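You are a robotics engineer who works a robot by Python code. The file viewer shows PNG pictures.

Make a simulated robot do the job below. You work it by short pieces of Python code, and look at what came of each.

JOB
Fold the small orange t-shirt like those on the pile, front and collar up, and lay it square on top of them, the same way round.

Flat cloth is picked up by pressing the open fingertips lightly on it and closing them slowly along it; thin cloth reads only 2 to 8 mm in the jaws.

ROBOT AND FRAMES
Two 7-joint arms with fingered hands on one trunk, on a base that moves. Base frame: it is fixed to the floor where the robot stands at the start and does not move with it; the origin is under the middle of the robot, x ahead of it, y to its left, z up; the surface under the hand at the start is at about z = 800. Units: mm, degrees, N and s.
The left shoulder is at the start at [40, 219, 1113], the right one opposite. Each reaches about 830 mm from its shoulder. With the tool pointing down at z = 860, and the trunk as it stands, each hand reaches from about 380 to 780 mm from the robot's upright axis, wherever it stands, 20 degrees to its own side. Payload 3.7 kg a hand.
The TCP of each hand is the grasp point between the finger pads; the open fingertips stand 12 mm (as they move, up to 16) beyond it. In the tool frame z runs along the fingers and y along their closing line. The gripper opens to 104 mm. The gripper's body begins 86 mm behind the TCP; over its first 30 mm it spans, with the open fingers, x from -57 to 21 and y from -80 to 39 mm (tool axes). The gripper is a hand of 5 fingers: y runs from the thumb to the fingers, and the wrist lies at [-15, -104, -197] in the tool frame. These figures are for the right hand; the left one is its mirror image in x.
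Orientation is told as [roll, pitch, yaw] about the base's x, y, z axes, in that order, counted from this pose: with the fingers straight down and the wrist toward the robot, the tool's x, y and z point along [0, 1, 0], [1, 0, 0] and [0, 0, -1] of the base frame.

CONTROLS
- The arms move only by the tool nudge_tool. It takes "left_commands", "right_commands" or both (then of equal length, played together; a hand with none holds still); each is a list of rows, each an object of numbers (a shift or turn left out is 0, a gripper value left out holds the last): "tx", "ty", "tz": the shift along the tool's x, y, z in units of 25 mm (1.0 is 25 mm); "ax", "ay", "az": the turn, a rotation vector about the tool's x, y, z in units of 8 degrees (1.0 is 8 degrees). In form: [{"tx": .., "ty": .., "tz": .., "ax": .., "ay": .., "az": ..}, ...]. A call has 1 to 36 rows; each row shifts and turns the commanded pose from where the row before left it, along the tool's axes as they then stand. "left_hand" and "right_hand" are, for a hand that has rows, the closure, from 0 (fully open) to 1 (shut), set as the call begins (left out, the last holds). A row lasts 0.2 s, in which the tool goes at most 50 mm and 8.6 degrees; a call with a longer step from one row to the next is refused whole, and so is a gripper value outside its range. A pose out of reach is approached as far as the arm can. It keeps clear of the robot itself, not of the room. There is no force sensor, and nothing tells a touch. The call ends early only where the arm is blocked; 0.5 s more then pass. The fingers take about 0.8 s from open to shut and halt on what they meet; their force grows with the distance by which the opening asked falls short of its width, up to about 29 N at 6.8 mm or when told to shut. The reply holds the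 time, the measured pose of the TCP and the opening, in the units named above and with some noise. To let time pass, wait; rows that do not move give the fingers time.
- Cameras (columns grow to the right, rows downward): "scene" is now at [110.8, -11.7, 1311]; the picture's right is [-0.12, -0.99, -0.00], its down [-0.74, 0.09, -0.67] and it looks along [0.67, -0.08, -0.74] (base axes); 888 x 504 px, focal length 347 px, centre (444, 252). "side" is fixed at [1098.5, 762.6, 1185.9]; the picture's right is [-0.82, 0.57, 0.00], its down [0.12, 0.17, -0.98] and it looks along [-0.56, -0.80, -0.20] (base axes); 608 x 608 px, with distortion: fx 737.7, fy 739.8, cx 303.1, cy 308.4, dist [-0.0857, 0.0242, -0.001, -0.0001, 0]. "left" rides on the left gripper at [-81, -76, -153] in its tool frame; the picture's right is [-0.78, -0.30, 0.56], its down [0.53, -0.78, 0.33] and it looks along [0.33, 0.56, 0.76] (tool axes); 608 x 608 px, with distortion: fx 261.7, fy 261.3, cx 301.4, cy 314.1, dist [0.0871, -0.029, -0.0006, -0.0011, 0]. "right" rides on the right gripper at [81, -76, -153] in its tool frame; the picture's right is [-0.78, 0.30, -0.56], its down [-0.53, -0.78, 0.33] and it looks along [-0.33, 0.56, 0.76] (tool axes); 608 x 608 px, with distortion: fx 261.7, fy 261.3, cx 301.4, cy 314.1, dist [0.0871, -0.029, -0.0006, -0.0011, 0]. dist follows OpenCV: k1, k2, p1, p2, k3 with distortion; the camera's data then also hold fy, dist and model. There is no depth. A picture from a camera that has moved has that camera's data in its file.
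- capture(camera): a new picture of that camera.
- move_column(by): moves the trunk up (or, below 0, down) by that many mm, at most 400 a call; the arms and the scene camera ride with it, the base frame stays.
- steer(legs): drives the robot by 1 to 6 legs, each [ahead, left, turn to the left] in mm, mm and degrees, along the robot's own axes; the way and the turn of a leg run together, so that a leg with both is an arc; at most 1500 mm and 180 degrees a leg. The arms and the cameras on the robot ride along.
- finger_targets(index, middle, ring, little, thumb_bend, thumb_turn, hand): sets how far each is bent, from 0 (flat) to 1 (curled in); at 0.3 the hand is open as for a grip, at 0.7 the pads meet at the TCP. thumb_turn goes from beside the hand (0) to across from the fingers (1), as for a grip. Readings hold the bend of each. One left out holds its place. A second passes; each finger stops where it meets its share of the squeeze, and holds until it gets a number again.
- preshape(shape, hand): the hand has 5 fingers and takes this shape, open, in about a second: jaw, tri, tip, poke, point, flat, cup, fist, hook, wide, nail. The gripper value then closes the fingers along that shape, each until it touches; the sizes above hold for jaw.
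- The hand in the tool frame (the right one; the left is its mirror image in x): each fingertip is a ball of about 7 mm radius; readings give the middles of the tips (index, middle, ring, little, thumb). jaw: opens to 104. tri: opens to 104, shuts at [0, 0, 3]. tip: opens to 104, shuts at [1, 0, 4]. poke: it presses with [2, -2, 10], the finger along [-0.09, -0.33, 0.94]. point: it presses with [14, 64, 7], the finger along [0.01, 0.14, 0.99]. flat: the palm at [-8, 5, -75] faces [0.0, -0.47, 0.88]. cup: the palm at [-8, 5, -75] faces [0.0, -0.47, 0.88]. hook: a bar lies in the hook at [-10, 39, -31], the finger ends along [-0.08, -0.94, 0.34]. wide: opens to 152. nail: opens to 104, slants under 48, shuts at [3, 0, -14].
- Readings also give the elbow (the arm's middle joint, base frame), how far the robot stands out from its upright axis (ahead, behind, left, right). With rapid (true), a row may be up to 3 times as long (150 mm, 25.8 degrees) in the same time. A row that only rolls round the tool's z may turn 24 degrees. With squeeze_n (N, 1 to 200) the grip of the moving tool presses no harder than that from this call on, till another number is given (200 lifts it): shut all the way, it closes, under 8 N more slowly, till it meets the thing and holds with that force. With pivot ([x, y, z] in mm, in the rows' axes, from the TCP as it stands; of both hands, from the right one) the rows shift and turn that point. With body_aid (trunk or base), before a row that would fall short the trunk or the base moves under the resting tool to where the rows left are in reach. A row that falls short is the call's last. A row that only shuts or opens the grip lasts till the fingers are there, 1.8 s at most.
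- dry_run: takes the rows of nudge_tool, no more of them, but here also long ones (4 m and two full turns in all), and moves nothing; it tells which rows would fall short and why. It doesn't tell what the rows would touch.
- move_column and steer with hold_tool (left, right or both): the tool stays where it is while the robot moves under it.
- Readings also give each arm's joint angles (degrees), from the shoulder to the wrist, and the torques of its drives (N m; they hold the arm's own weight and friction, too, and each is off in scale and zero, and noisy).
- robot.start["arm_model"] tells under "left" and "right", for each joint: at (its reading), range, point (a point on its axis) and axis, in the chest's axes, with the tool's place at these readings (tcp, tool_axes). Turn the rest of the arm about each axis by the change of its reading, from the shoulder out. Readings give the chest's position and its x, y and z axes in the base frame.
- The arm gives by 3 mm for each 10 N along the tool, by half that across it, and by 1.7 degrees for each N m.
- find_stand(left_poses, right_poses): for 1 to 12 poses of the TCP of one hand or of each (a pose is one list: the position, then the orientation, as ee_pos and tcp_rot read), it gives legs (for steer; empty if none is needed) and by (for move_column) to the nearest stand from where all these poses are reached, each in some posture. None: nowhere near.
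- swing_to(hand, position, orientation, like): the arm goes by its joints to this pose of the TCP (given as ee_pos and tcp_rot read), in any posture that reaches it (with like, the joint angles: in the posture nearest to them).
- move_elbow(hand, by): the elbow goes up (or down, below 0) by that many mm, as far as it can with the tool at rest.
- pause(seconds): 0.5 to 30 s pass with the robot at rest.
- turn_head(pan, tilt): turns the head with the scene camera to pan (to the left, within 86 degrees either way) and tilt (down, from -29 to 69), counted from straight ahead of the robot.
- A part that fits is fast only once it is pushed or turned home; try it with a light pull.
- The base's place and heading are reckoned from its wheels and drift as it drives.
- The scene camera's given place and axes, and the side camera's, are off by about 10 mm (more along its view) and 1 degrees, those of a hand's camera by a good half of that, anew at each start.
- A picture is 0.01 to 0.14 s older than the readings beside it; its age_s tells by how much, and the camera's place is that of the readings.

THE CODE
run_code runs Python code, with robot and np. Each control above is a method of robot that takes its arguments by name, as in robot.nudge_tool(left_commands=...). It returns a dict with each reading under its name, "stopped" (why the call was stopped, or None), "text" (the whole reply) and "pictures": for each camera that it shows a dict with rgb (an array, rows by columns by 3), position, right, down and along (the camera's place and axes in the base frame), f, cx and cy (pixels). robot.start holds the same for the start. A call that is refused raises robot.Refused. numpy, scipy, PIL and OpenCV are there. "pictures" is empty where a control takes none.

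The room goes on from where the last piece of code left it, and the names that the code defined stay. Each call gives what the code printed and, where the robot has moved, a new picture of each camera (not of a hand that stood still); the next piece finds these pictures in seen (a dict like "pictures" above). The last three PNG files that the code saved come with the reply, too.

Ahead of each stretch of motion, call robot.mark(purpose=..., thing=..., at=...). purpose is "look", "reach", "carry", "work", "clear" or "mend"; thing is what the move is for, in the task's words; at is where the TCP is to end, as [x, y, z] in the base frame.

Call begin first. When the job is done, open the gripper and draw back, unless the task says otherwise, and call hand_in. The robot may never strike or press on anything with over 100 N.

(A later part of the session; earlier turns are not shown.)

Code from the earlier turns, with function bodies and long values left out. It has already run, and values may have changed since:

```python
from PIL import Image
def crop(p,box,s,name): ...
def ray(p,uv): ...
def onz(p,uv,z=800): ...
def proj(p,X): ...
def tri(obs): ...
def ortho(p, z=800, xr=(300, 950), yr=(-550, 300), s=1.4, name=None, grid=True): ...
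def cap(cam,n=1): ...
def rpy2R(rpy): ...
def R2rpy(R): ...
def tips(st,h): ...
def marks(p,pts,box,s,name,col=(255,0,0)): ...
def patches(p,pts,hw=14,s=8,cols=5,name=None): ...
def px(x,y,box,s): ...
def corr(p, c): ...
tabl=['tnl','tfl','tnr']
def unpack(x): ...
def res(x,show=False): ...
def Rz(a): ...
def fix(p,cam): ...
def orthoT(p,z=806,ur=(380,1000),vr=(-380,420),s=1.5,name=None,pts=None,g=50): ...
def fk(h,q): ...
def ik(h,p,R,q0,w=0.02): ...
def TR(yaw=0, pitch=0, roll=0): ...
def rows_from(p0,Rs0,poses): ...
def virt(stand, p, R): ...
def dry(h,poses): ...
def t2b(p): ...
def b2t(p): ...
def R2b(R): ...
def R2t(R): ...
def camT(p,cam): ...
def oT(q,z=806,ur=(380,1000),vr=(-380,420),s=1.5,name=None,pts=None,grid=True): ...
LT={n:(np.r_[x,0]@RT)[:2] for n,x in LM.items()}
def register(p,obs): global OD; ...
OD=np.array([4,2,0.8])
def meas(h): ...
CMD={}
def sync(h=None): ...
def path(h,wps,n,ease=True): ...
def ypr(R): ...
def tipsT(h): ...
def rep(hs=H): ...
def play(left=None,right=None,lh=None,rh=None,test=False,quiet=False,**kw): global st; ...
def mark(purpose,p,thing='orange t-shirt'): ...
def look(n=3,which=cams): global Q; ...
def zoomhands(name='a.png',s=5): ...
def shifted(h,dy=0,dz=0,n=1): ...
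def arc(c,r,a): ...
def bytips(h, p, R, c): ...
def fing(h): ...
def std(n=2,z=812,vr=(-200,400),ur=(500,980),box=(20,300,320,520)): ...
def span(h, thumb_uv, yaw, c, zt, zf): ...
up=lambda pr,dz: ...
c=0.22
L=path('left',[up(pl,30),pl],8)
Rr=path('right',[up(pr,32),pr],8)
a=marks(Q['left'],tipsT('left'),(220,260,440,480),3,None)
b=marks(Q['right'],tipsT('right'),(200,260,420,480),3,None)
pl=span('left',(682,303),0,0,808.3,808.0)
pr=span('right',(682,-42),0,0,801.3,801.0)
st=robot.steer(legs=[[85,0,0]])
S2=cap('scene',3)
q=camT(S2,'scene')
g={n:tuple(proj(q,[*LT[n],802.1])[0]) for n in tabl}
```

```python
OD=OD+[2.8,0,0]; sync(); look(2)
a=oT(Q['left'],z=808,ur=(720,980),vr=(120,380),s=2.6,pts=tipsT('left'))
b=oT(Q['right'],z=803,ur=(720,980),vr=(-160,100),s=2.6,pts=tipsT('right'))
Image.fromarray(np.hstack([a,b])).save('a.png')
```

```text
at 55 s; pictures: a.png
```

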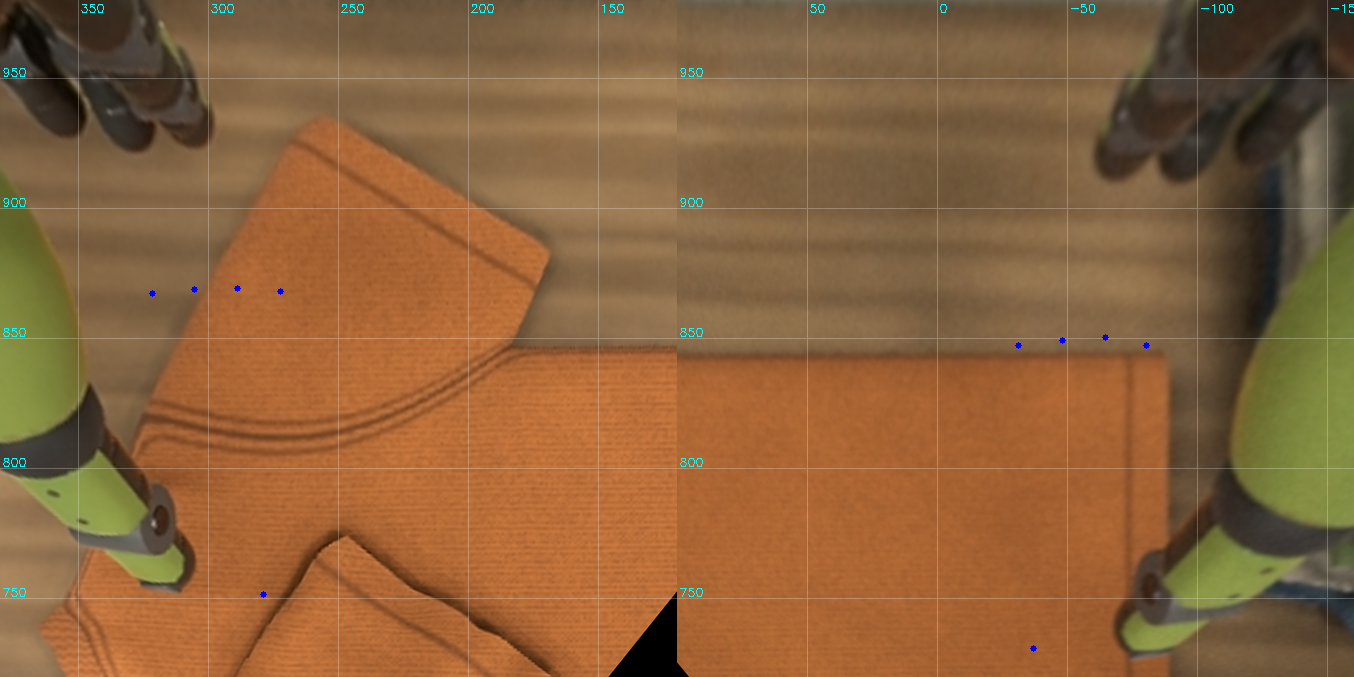

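```python
pl=(np.array([888.4,216.3,813.0]),TR(-28)); pr=(np.array([820,-54,805.8]),TR(0))
mark('reach',pl[0])
L=path('left',[up(pl,30),pl],10); Rr=path('right',[up(pr,32),pr],10)
if play(L,Rr,test=True): play(L,Rr,lh=0.81,rh=0.81)
look(1); zoomhands()
marks(Q['side'],np.vstack([tipsT('left'),tipsT('right')]),(0,330,200,480),6,'b.png');
```

```text
every row is in reach
left at [890.5 215.6 814.1] ypr [-27.8  -0.    0. ] err [ 2.1 -0.7  1.1] gap 20.1 bend [0.63, 0.63, 0.62, 0.62, 0.63, 1.0] 
   tipz [810.2 810.9 813.2 825.3 811.5] tips [[-5.5, 17.2, 3.9], [11.0, 16.7, 3.2], [26.6, 18.1, 0.9], [43.1, 19.0, -11.2], [0.2, -16.9, 2.6]] 
   tq [20.38, 1.74, 3.04, 1.51, 0.06, 0.33, -0.06] q [78.0, 5.8, -67.7, 14.5, 82.0, -49.1, -25.8]
right at [820.2 -54.5 807.6] ypr [0.1 0.2 0.1] err [ 0.2 -0.5  1.8] gap 20.1 bend [0.63, 0.63, 0.62, 0.62, 0.62, 1.0] 
   tipz [803.3 803.4 807.6 820.3 804.5] tips [[6.6, 16.9, 4.4], [-11.1, 15.8, 4.2], [-28.0, 18.1, 0.0], [-43.1, 18.9, -12.7], [0.1, -17.7, 3.0]] 
   tq [15.65, 1.04, 4.46, 2.09, -0.35, -0.3, -0.17] q [66.7, 20.3, -67.4, 65.7, -140.9, 64.8, -135.4]
at 58 s; pictures: scene, right, left, side, a.png, b.png
```

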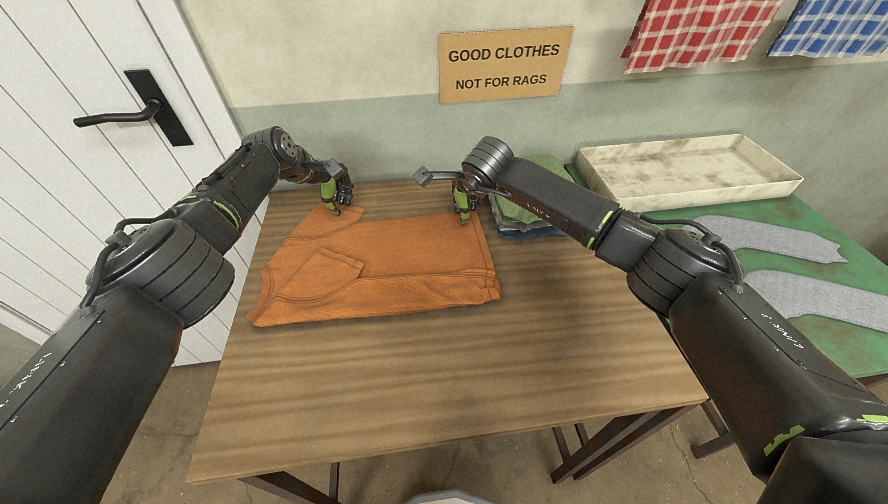

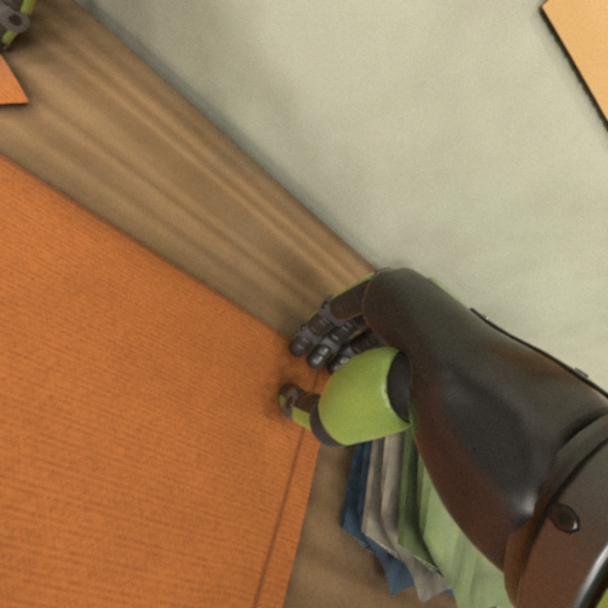

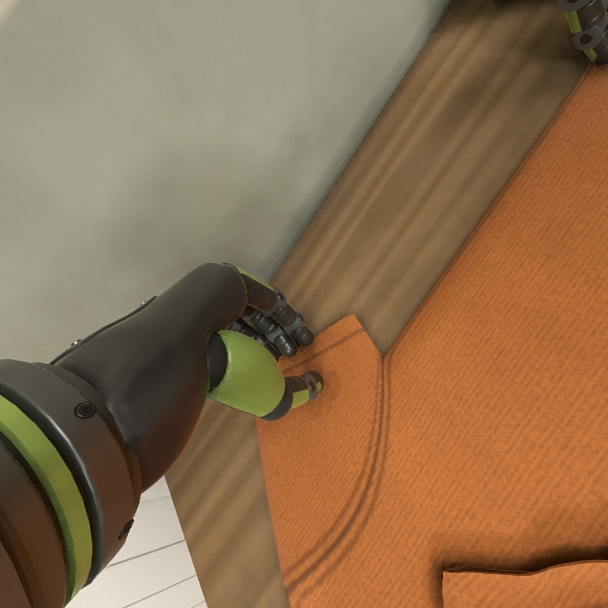

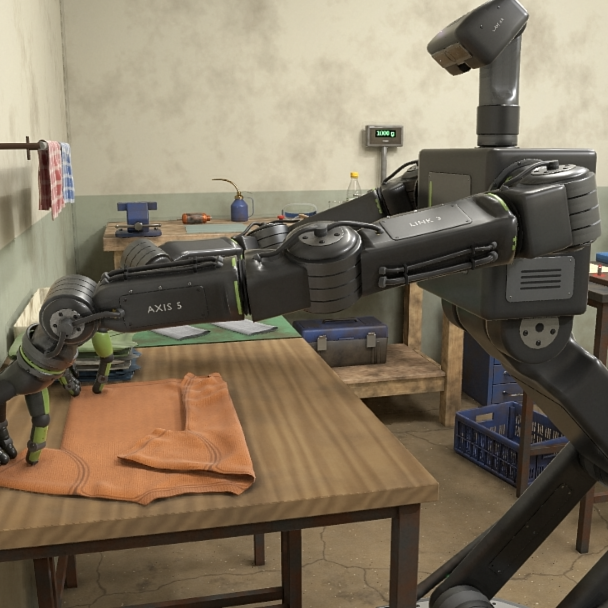

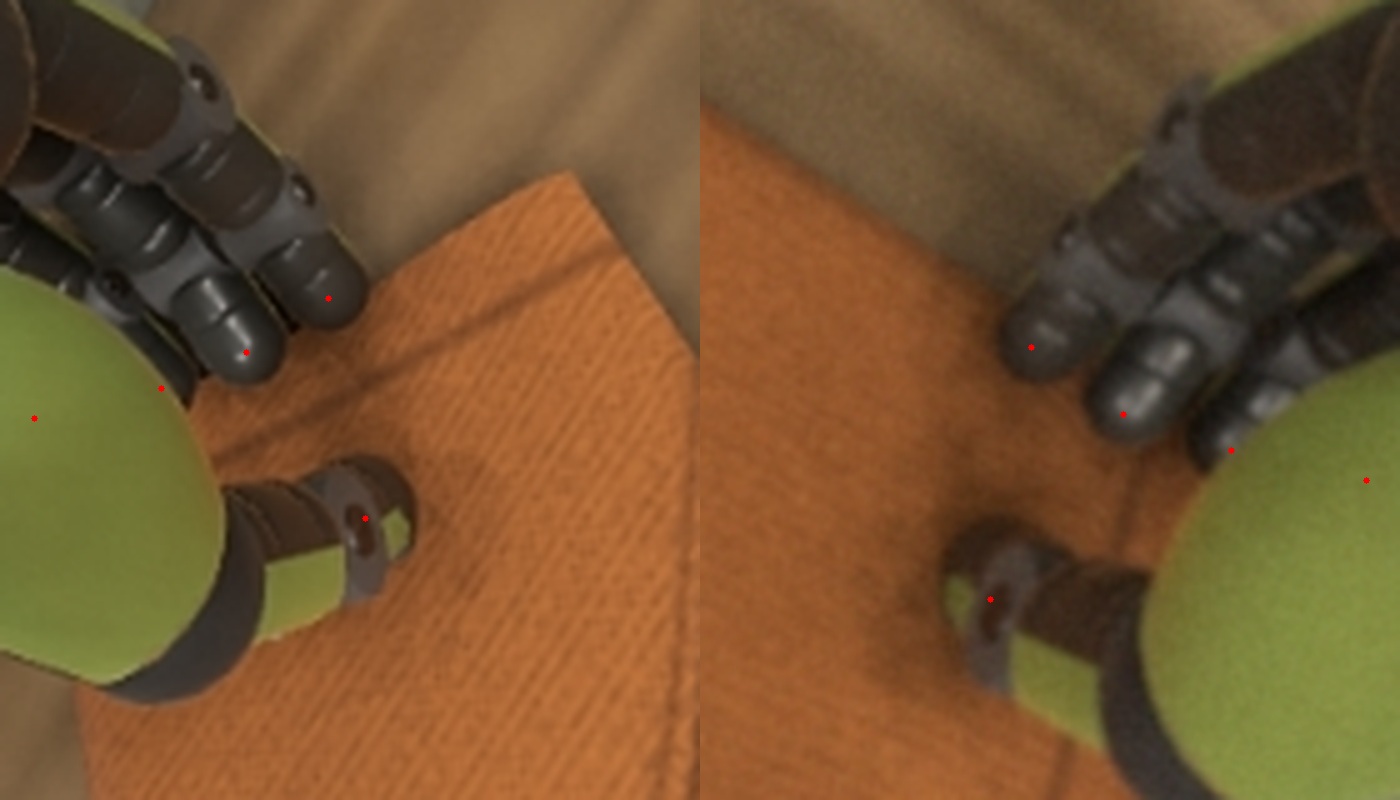

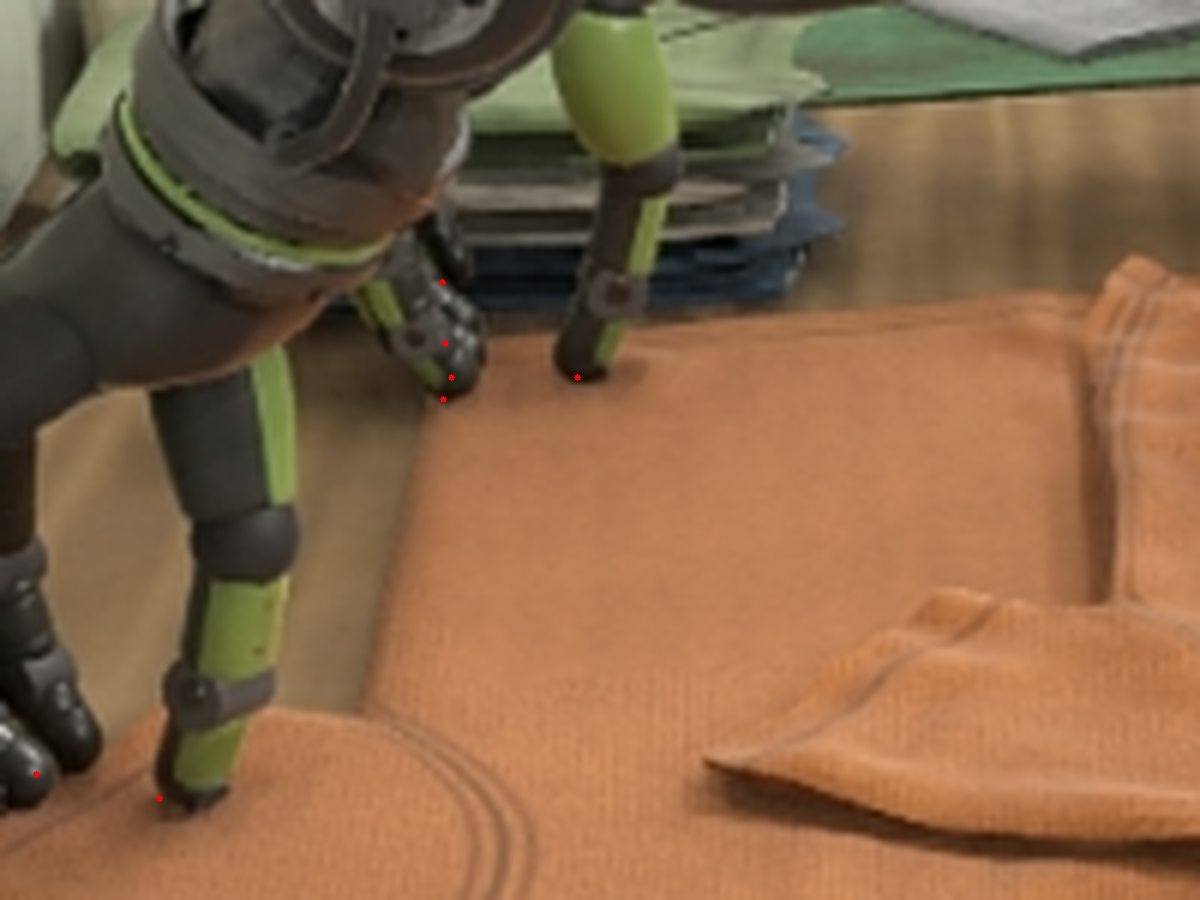

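```python
play(shifted('left',-3.5,-1.7),shifted('right',-1,-0.7))
play(shifted('left',-3,n=2),shifted('right',-3,n=2),lh=0.9,rh=0.9)
play(shifted('left',-3,n=2),shifted('right',-3,n=2),lh=1,rh=1)
mark('work',(660,216,835))
L=path('left',[((872,219,845),TR(-25,4))],4); Rr=path('right',[((807,-54,828),TR(0,4))],4)
play(L,Rr)
look(1); zoomhands()
marks(Q['side'],np.vstack([tipsT('left'),tipsT('right')]),(0,330,200,500),6,'b.png');
```

```text
left at [887.5 216.6 814.2] ypr [-27.8   0.4   0.1] err [ 2.2 -1.4  2.9] gap 19.4 bend [0.61, 0.62, 0.62, 0.62, 0.62, 1.0] 
   tipz [809.5 811.1 813.5 825.6 811.4] tips [[-6.2, 17.2, 4.8], [11.0, 16.7, 3.2], [26.6, 18.1, 0.9], [43.1, 19.0, -11.2], [-1.1, -18.6, 2.7]] 
   tq [16.76, 2.02, 3.05, 1.08, 0.01, -0.16, -0.1] q [76.8, 9.3, -68.9, 21.8, 80.3, -48.9, -21.2]
right at [819.7 -54.3 807.8] ypr [0.1 0.2 0.1] err [ 0.7 -0.3  2.7] gap 19.4 bend [0.62, 0.63, 0.62, 0.62, 0.63, 1.0] 
   tipz [803.5 804.1 807.8 820.5 804.7] tips [[6.6, 16.9, 4.4], [-10.9, 17.3, 3.7], [-28.0, 18.1, 0.0], [-43.1, 18.9, -12.7], [0.1, -17.7, 3.0]] 
   tq [14.32, 0.29, 3.97, 1.73, -0.24, -0.17, -0.11] q [66.6, 20.3, -67.4, 65.7, -140.9, 64.8, -135.4]
left at [884.6 218.5 812.7] ypr [-27.8   0.2   0.1] err [ 2.  -0.8  1.4] gap 9.2 bend [0.7, 0.7, 0.7, 0.7, 0.68, 1.0] 
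   tipz [809.3 811.5 813.3 825.1 813.4] tips [[-5.8, 9.1, 3.4], [11.7, 7.4, 1.2], [26.6, 7.4, -0.5], [42.8, 9.4, -12.3], [0.3, -2.4, -0.7]] 
   tq [19.71, 1.81, 3.76, 1.33, 0.12, 0.23, -0.08] q [76.2, 11.0, -69.4, 25.1, 79.6, -49.2, -19.1]
right at [816.2 -54.9 806.1] ypr [-0.   0.2  0.1] err [ 0.2 -0.9  1. ] gap 8.5 bend [0.68, 0.7, 0.69, 0.69, 0.69, 1.0] 
   tipz [802.2 804.3 805.1 818.6 807.1] tips [[6.1, 11.0, 3.9], [-11.0, 8.7, 1.8], [-28.2, 8.5, 1.0], [-43.4, 10.0, -12.5], [1.0, -1.1, -1.0]] 
   tq [15.54, 1.71, 4.48, 2.63, -0.32, -0.32, -0.09] q [66.3, 20.9, -67.5, 67.0, -141.2, 65.2, -134.7]
left at [881.7 219.9 813.4] ypr [-27.8   0.3   0. ] err [ 1.6 -0.9  2.1] gap 2.0 bend [0.7, 0.7, 0.71, 0.71, 0.7, 1.0] 
   tipz [810.6 810.2 813.1 825.1 813.8] tips [[-6.0, 6.1, 2.8], [11.1, 7.4, 3.2], [28.3, 2.5, 0.3], [41.5, 6.0, -11.7], [2.6, -1.1, -0.4]] 
   tq [18.46, 2.27, 3.48, 1.44, -0.03, 0.19, -0.02] q [75.7, 12.6, -69.9, 28.3, 78.8, -49.3, -17.1]
right at [813.1 -53.2 806.7] ypr [0.1 0.3 0.1] err [0.1 0.8 1.6] gap 3.4 bend [0.73, 0.66, 0.71, 0.71, 0.75, 1.0] 
   tipz [806.4 803.2 805.5 818.9 809.2] tips [[4.1, 2.1, 0.3], [-12.0, 11.9, 3.5], [-27.6, 4.6, 1.2], [-43.9, 5.5, -12.2], [-2.7, 6.3, -2.5]] 
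   tq [15.54, 1.57, 4.32, 1.33, -0.6, -0.06, -0.12] q [66.1, 21.2, -67.6, 68.1, -141.3, 65.6, -134.2]
left at [872.5 218.6 844.5] ypr [-24.9   3.8   0.1] err [ 0.5 -0.4 -0.5] gap 0.0 bend [0.72, 0.7, 0.72, 0.71, 0.74, 1.0] 
   tipz [841.7 841.3 844.4 856.9 844.9] tips [[-5.2, 2.4, 3.0], [11.2, 7.4, 3.7], [27.1, 0.3, 0.2], [43.0, 3.2, -12.1], [3.6, 1.3, -0.3]] 
   tq [21.36, 1.85, 6.48, 1.22, 0.07, 0.75, -0.04] q [76.7, 22.0, -75.2, 48.1, 73.7, -48.0, 0.7]
right at [807.3 -53.9 828.4] ypr [ 0.1  4.  -0.1] err [0.3 0.1 0.4] gap 1.7 bend [0.73, 0.66, 0.71, 0.71, 0.78, 1.0] 
   tipz [827.8 823.8 827.7 840.3 831.9] tips [[3.7, -0.1, 0.6], [-11.7, 12.3, 5.5], [-28.7, 3.2, 1.0], [-43.4, 4.6, -11.5], [-3.2, 5.5, -3.1]] 
   tq [15.76, 2.0, 5.51, 2.55, -0.68, -0.61, -0.01] q [65.5, 24.0, -66.4, 75.8, -145.1, 67.6, -130.8]
at 62 s; pictures: scene, right, left, side, a.png, b.png
```

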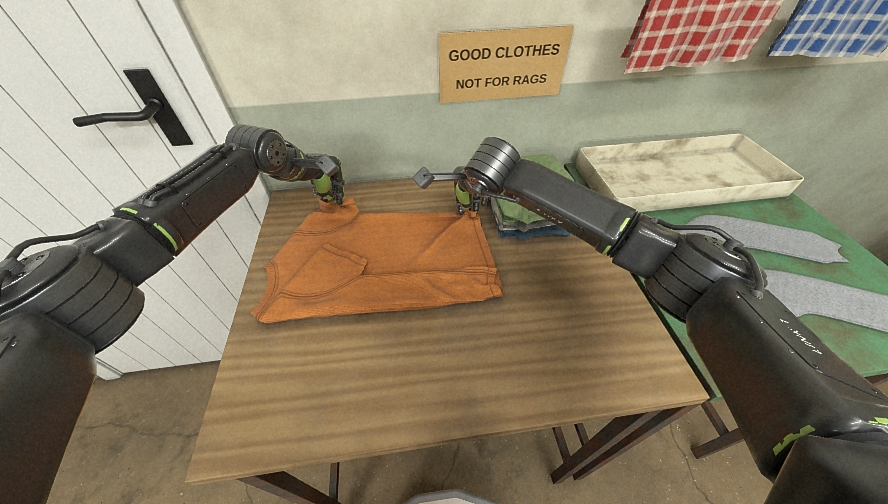

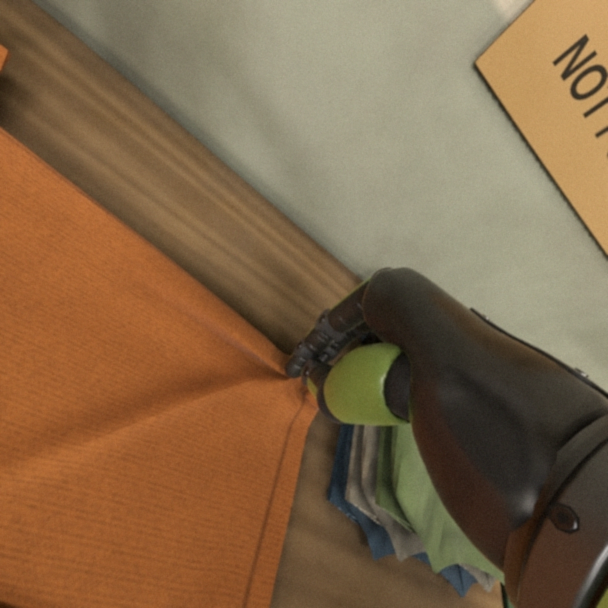

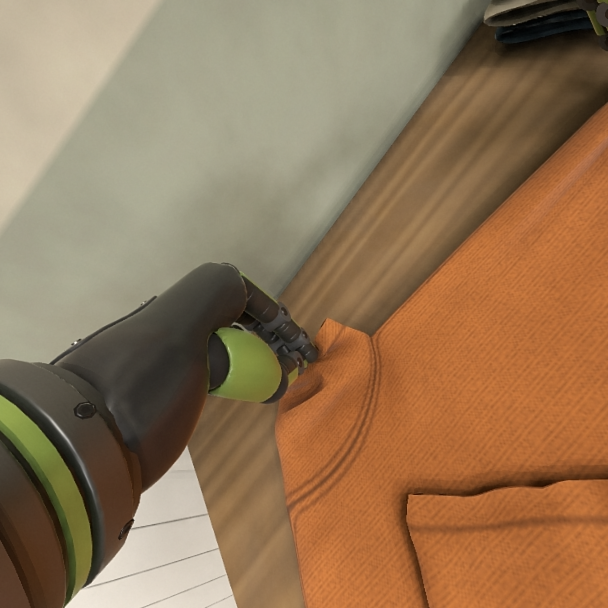

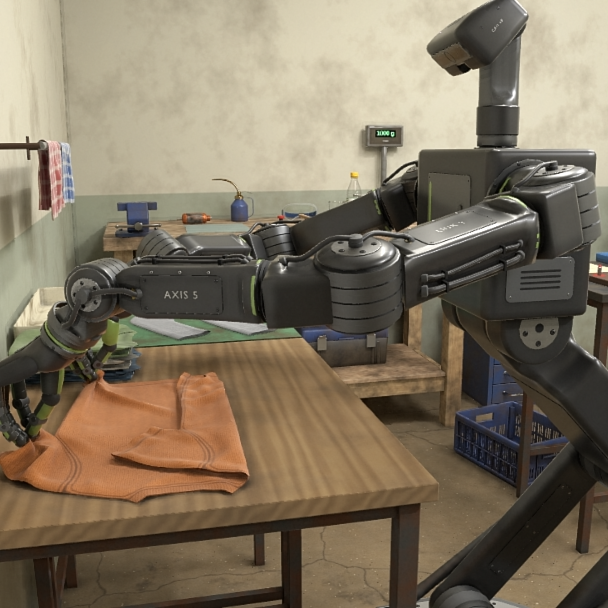

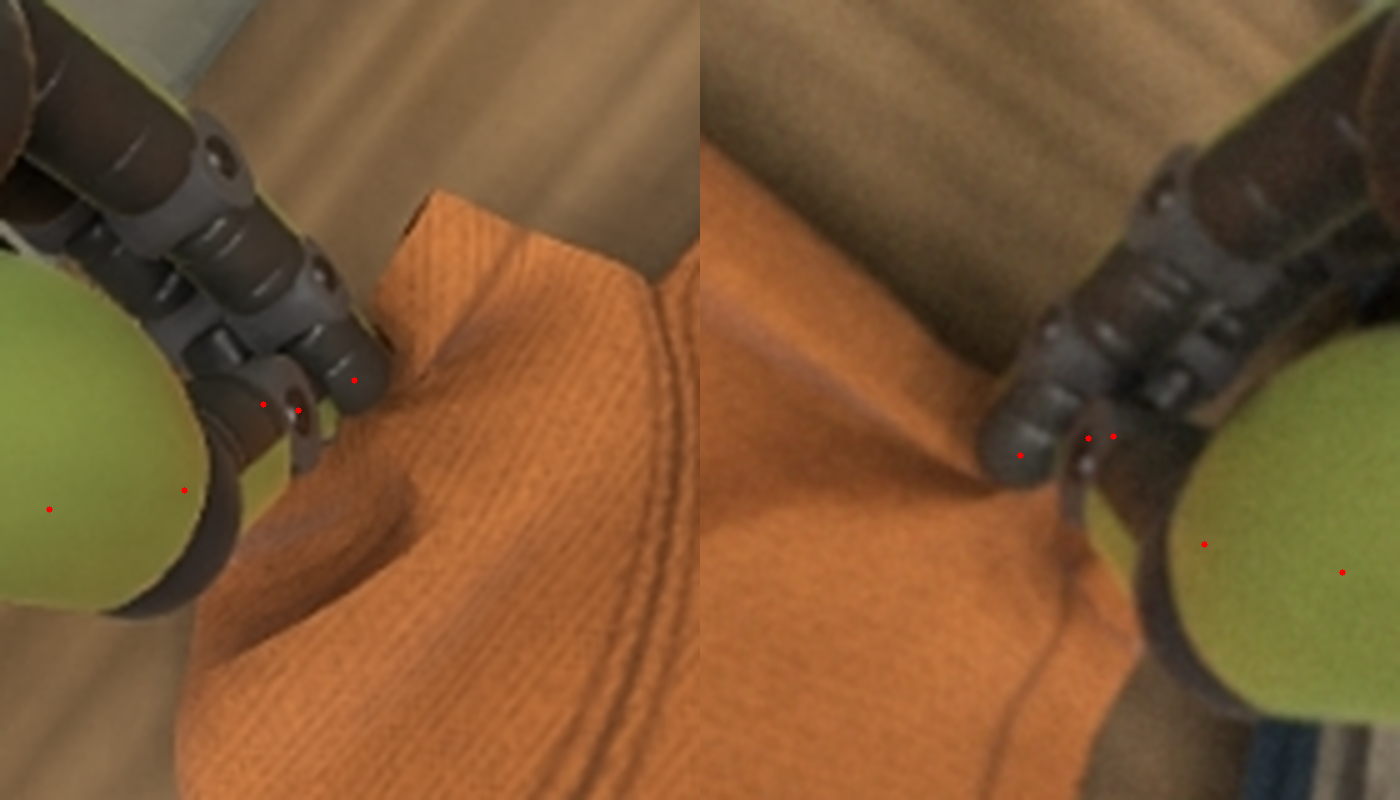

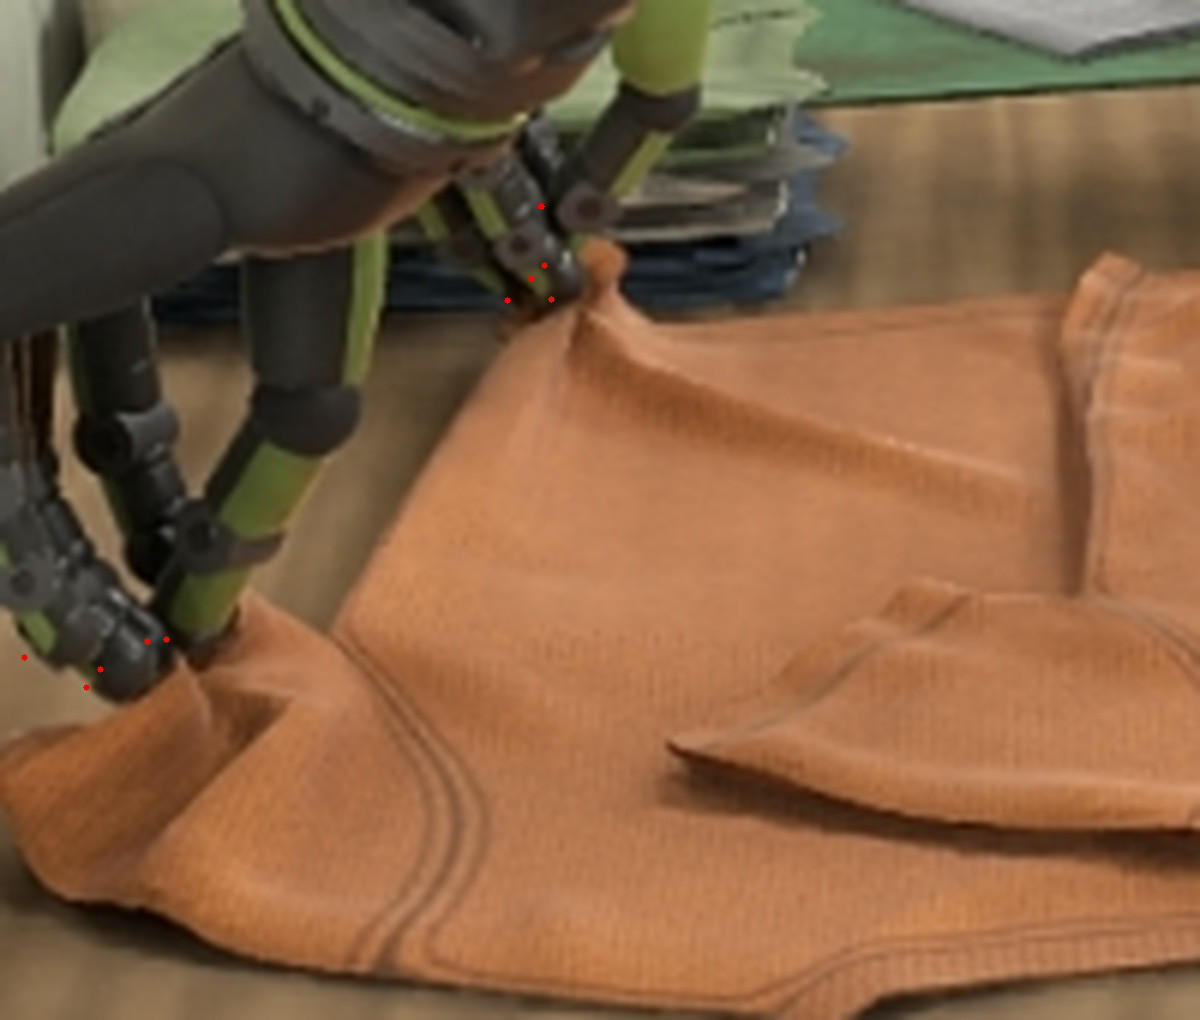

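```python
oT(Q['scene'],z=810,ur=(540,980),vr=(-200,400),s=2.2,name='a.png')
def arc2(c,r,a): return c+r*np.cos(np.radians(a)),808+r*np.sin(np.radians(a))
wl=[];wr=[]
for a,yaw,pit,rl,rr in((50,-16,11,112,52),(90,-3,21,110,52),(125,6,31,103,48)):
    u,z=arc2(777,rl,a); wl.append(((u,217,z),TR(yaw,pit)))
    u,z=arc2(767,rr,a); wr.append(((u,-54,z-4),TR(a/125*6,pit)))
L=path('left',wl+[((697,217,866),TR(11,37)),((683,217,838),TR(14,42))],18); Rr=path('right',wr+[((730,-54,836),TR(7,37)),((724,-54,826),TR(8,42))],18)
play(L,Rr,test=True)
```

```text
right hand would fall short: row 10, 11, 12, 13, 14, 15, 16, 17 (row 10: joint 5 at its end (1 is at the shoulder); short by 8.0 mm and 2.0 degrees; another posture of the arm reaches the last pose; with body_aid the robot looks for a place from which the rows are in reach)
left fingertips at the last pose, as now bent (base frame): [[724.0, -53.0, 837.0], [731.0, -38.0, 840.0], [726.0, -20.0, 839.0], [721.0, -4.0, 849.0], [722.0, -45.0, 839.0]]
right fingertips at the last pose, as now bent (base frame): [[663.0, -311.0, 825.0], [671.0, -329.0, 830.0], [658.0, -343.0, 827.0], [648.0, -356.0, 838.0], [663.0, -319.0, 832.0]]
at 62 s; pictures: scene, side, a.png
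```

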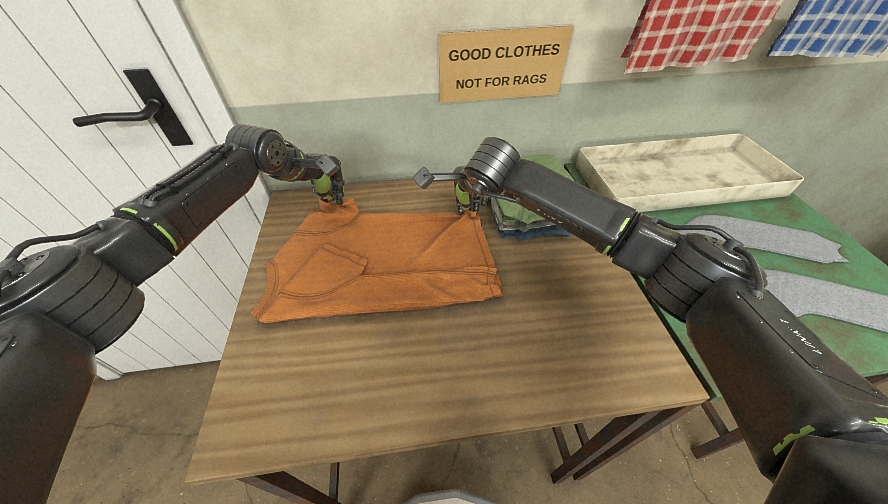

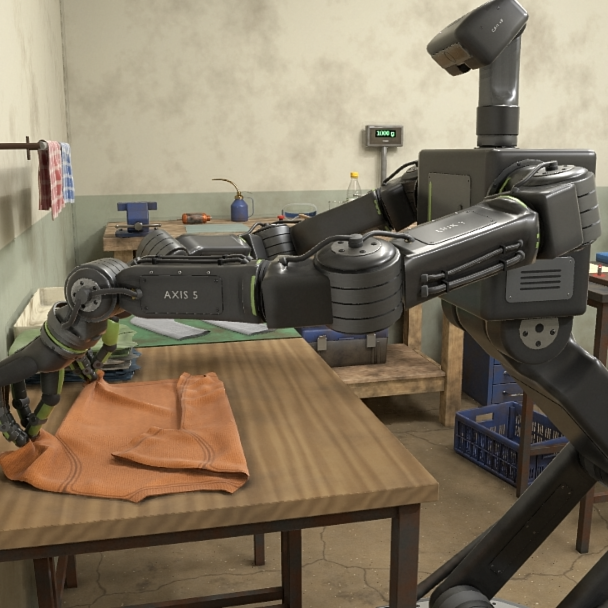

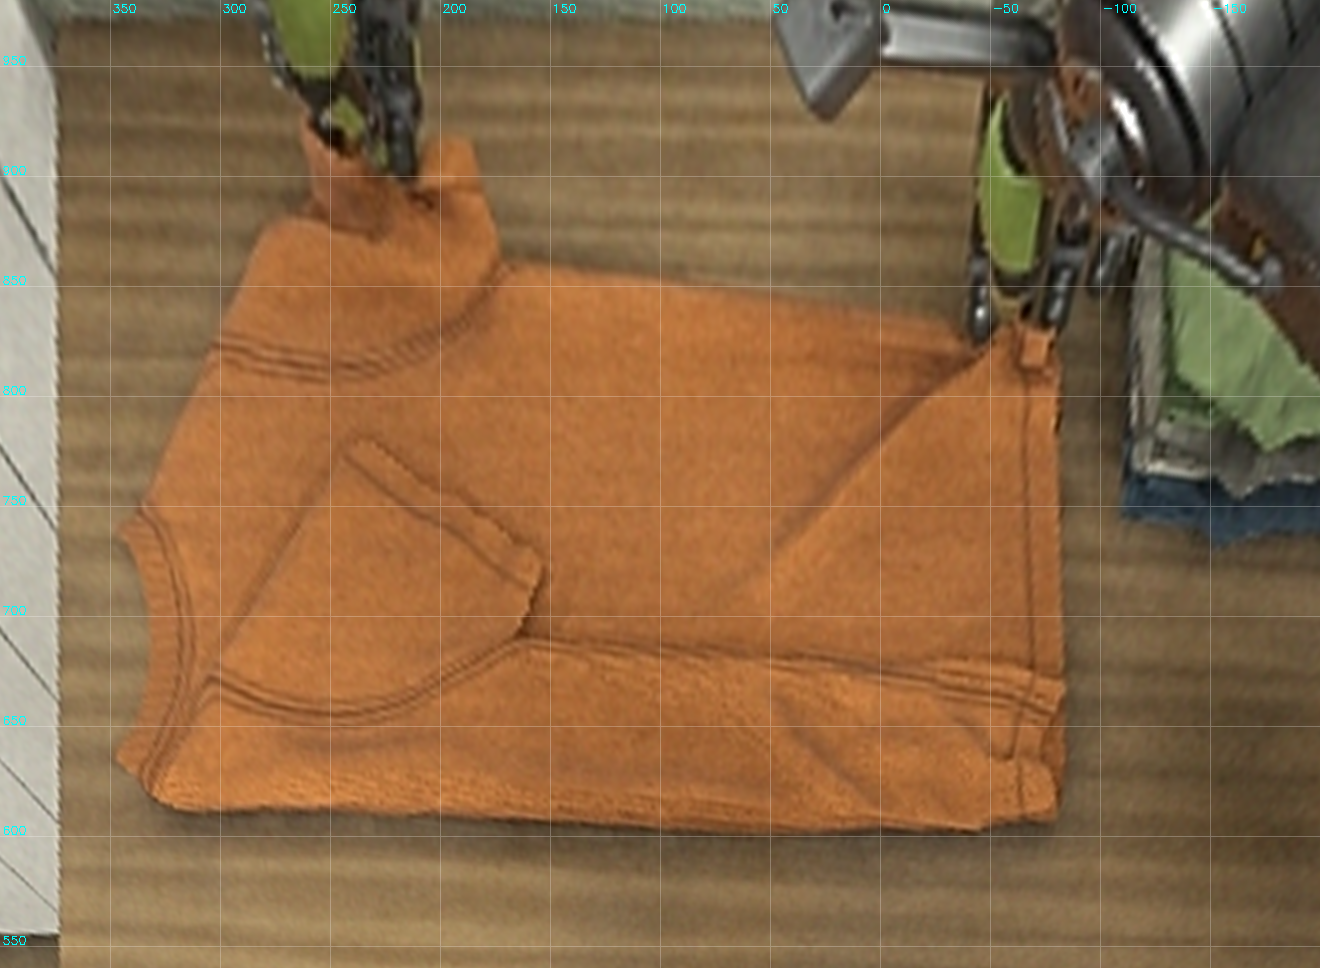

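```python
def mk(pm,ym):
    wl=[];wr=[]
    for a,yaw,pit,rl,rr in((50,-16,11,112,52),(90,-3,21,110,52),(125,6,31,103,48)):
        u,z=arc2(777,rl,a); wl.append(((u,217,z),TR(yaw,pit)))
        u,z=arc2(767,rr,a); wr.append(((u,-54,z-4),TR(a/160*ym,4+(pit-4)*(pm-4)/38)))
    return path('left',wl+[((697,217,866),TR(11,37)),((683,217,838),TR(14,42))],18),path('right',wr+[((730,-54,836),TR(ym*.9,pm*.9)),((724,-54,826),TR(ym,pm))],18)
for pm,ym in((20,0),(25,0),(30,0),(25,8),(30,15),(30,-10)):
    L,Rr=mk(pm,ym); r=robot.dry_run(left_commands=rows_from(*CMD['left'],L),right_commands=rows_from(*CMD['right'],Rr)); print(pm,ym,r['text'][:150])
print(st['right_elbow'],st['left_elbow'])
```

```text
20 0 every row is in reach
left fingertips at the last pose, as now bent (base frame): [[724.0, -53.0, 837.0], [731.0, -38.0, 840.0], [726.0, -20.0, 839.0]
25 0 every row is in reach
left fingertips at the last pose, as now bent (base frame): [[724.0, -53.0, 837.0], [731.0, -38.0, 840.0], [726.0, -20.0, 839.0]
30 0 right hand would fall short: row 15, 17 (row 15: joint 3, 5 at its end (1 is at the shoulder); short by 4.0 mm and 2.0 degrees; another posture of the
25 8 right hand would fall short: row 15, 16, 17, 18 (row 15: joint 5 at its end (1 is at the shoulder); short by 4.0 mm and 1.0 degrees; another posture o
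30 15 right hand would fall short: row 14, 15, 16, 17 (row 14: joint 5 at its end (1 is at the shoulder); short by 4.0 mm and 2.0 degrees; another posture o
30 -10 every row is in reach
left fingertips at the last pose, as now bent (base frame): [[724.0, -53.0, 837.0], [731.0, -38.0, 840.0], [726.0, -20.0, 839.0]
[346.0, -415.8, 995.9] [609.9, 181.1, 1048.0]
at 62 s; pictures: scene, side
```

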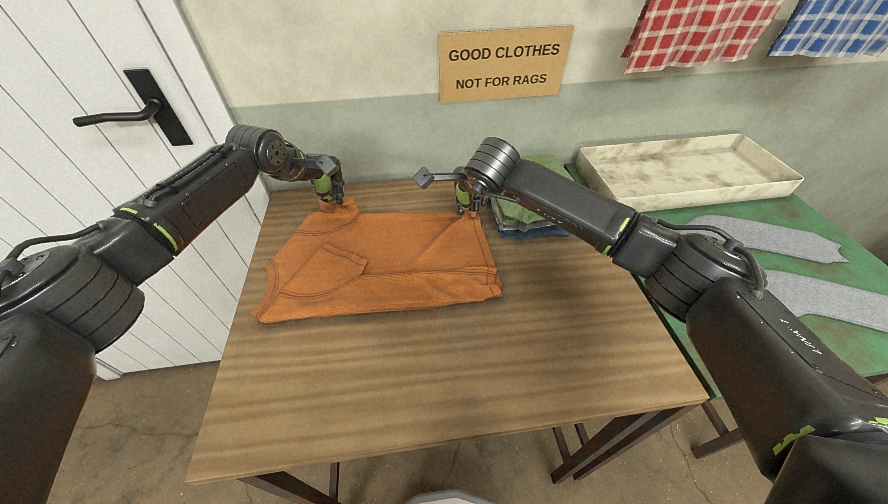

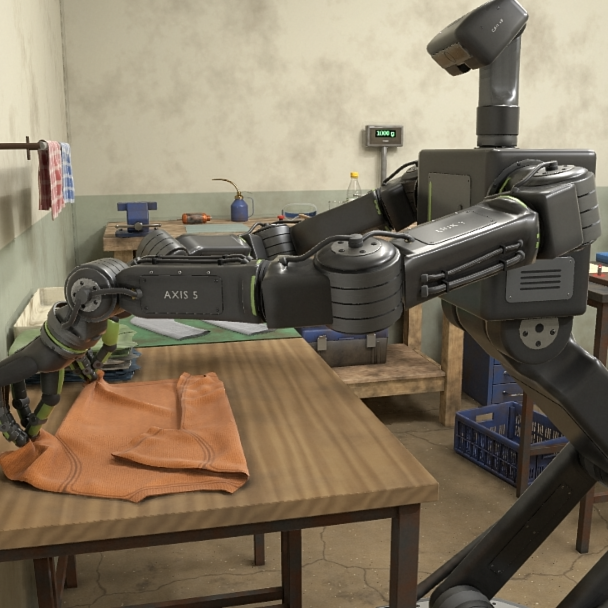

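```python
L,Rr=mk(20,0)
play(L[:13],Rr[:13]); print(st['right_elbow'],st['left_elbow'])
def std(n=1,z=812,vr=(-200,400),ur=(540,900),box=(20,300,320,520),hv=(-120,380),hu=(580,880)):
    look(n)
    oT(Q['scene'],z=z,ur=ur,vr=vr,s=2.2,name='a.png')
    crop(Q['side'],box,4,'b.png')
    a=oT(Q['left'],z=z,ur=hu,vr=hv,s=2);b=oT(Q['right'],z=z,ur=hu,vr=hv,s=2)
    Image.fromarray(np.vstack([a,b])).save('c.png')
std()
```

```text
left at [713.3 216.1 888. ] ypr [ 6.9 31.9 -0.2] err [-0.4 -0.9 -0.3] gap 0.0 bend [0.72, 0.7, 0.72, 0.71, 0.74, 1.0] 
   tipz [886.7 888.7 887.9 899.8 889.5] tips [[-5.2, 2.4, 3.0], [11.2, 7.4, 3.7], [27.1, 0.3, 0.2], [43.0, 3.2, -12.1], [2.6, 1.8, -0.6]] 
   tq [14.4, 3.49, 7.34, 2.23, -1.16, 0.0, 0.03] q [63.2, 42.1, -81.0, 118.6, -0.4, -83.0, 86.3]
right at [740.4 -55.  843.2] ypr [ 0.1 14.9 -0.1] err [ 0.3 -1.  -0.5] gap 1.4 bend [0.73, 0.66, 0.71, 0.71, 0.78, 1.0] 
   tipz [842.6 841.1 843.1 855.6 847.6] tips [[3.7, -0.1, 0.6], [-11.7, 12.3, 5.5], [-28.7, 3.2, 1.0], [-43.4, 4.6, -11.5], [-3.2, 5.5, -3.1]] 
   tq [14.64, 1.78, 6.5, 2.17, -0.92, -0.42, -0.06] q [58.5, 34.7, -68.1, 102.7, -160.5, 72.5, -115.3]
[291.0, -450.1, 976.9] [580.0, 298.0, 1003.0]
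at 68 s; pictures: scene, right, left, side, a.png, b.png, c.png
```

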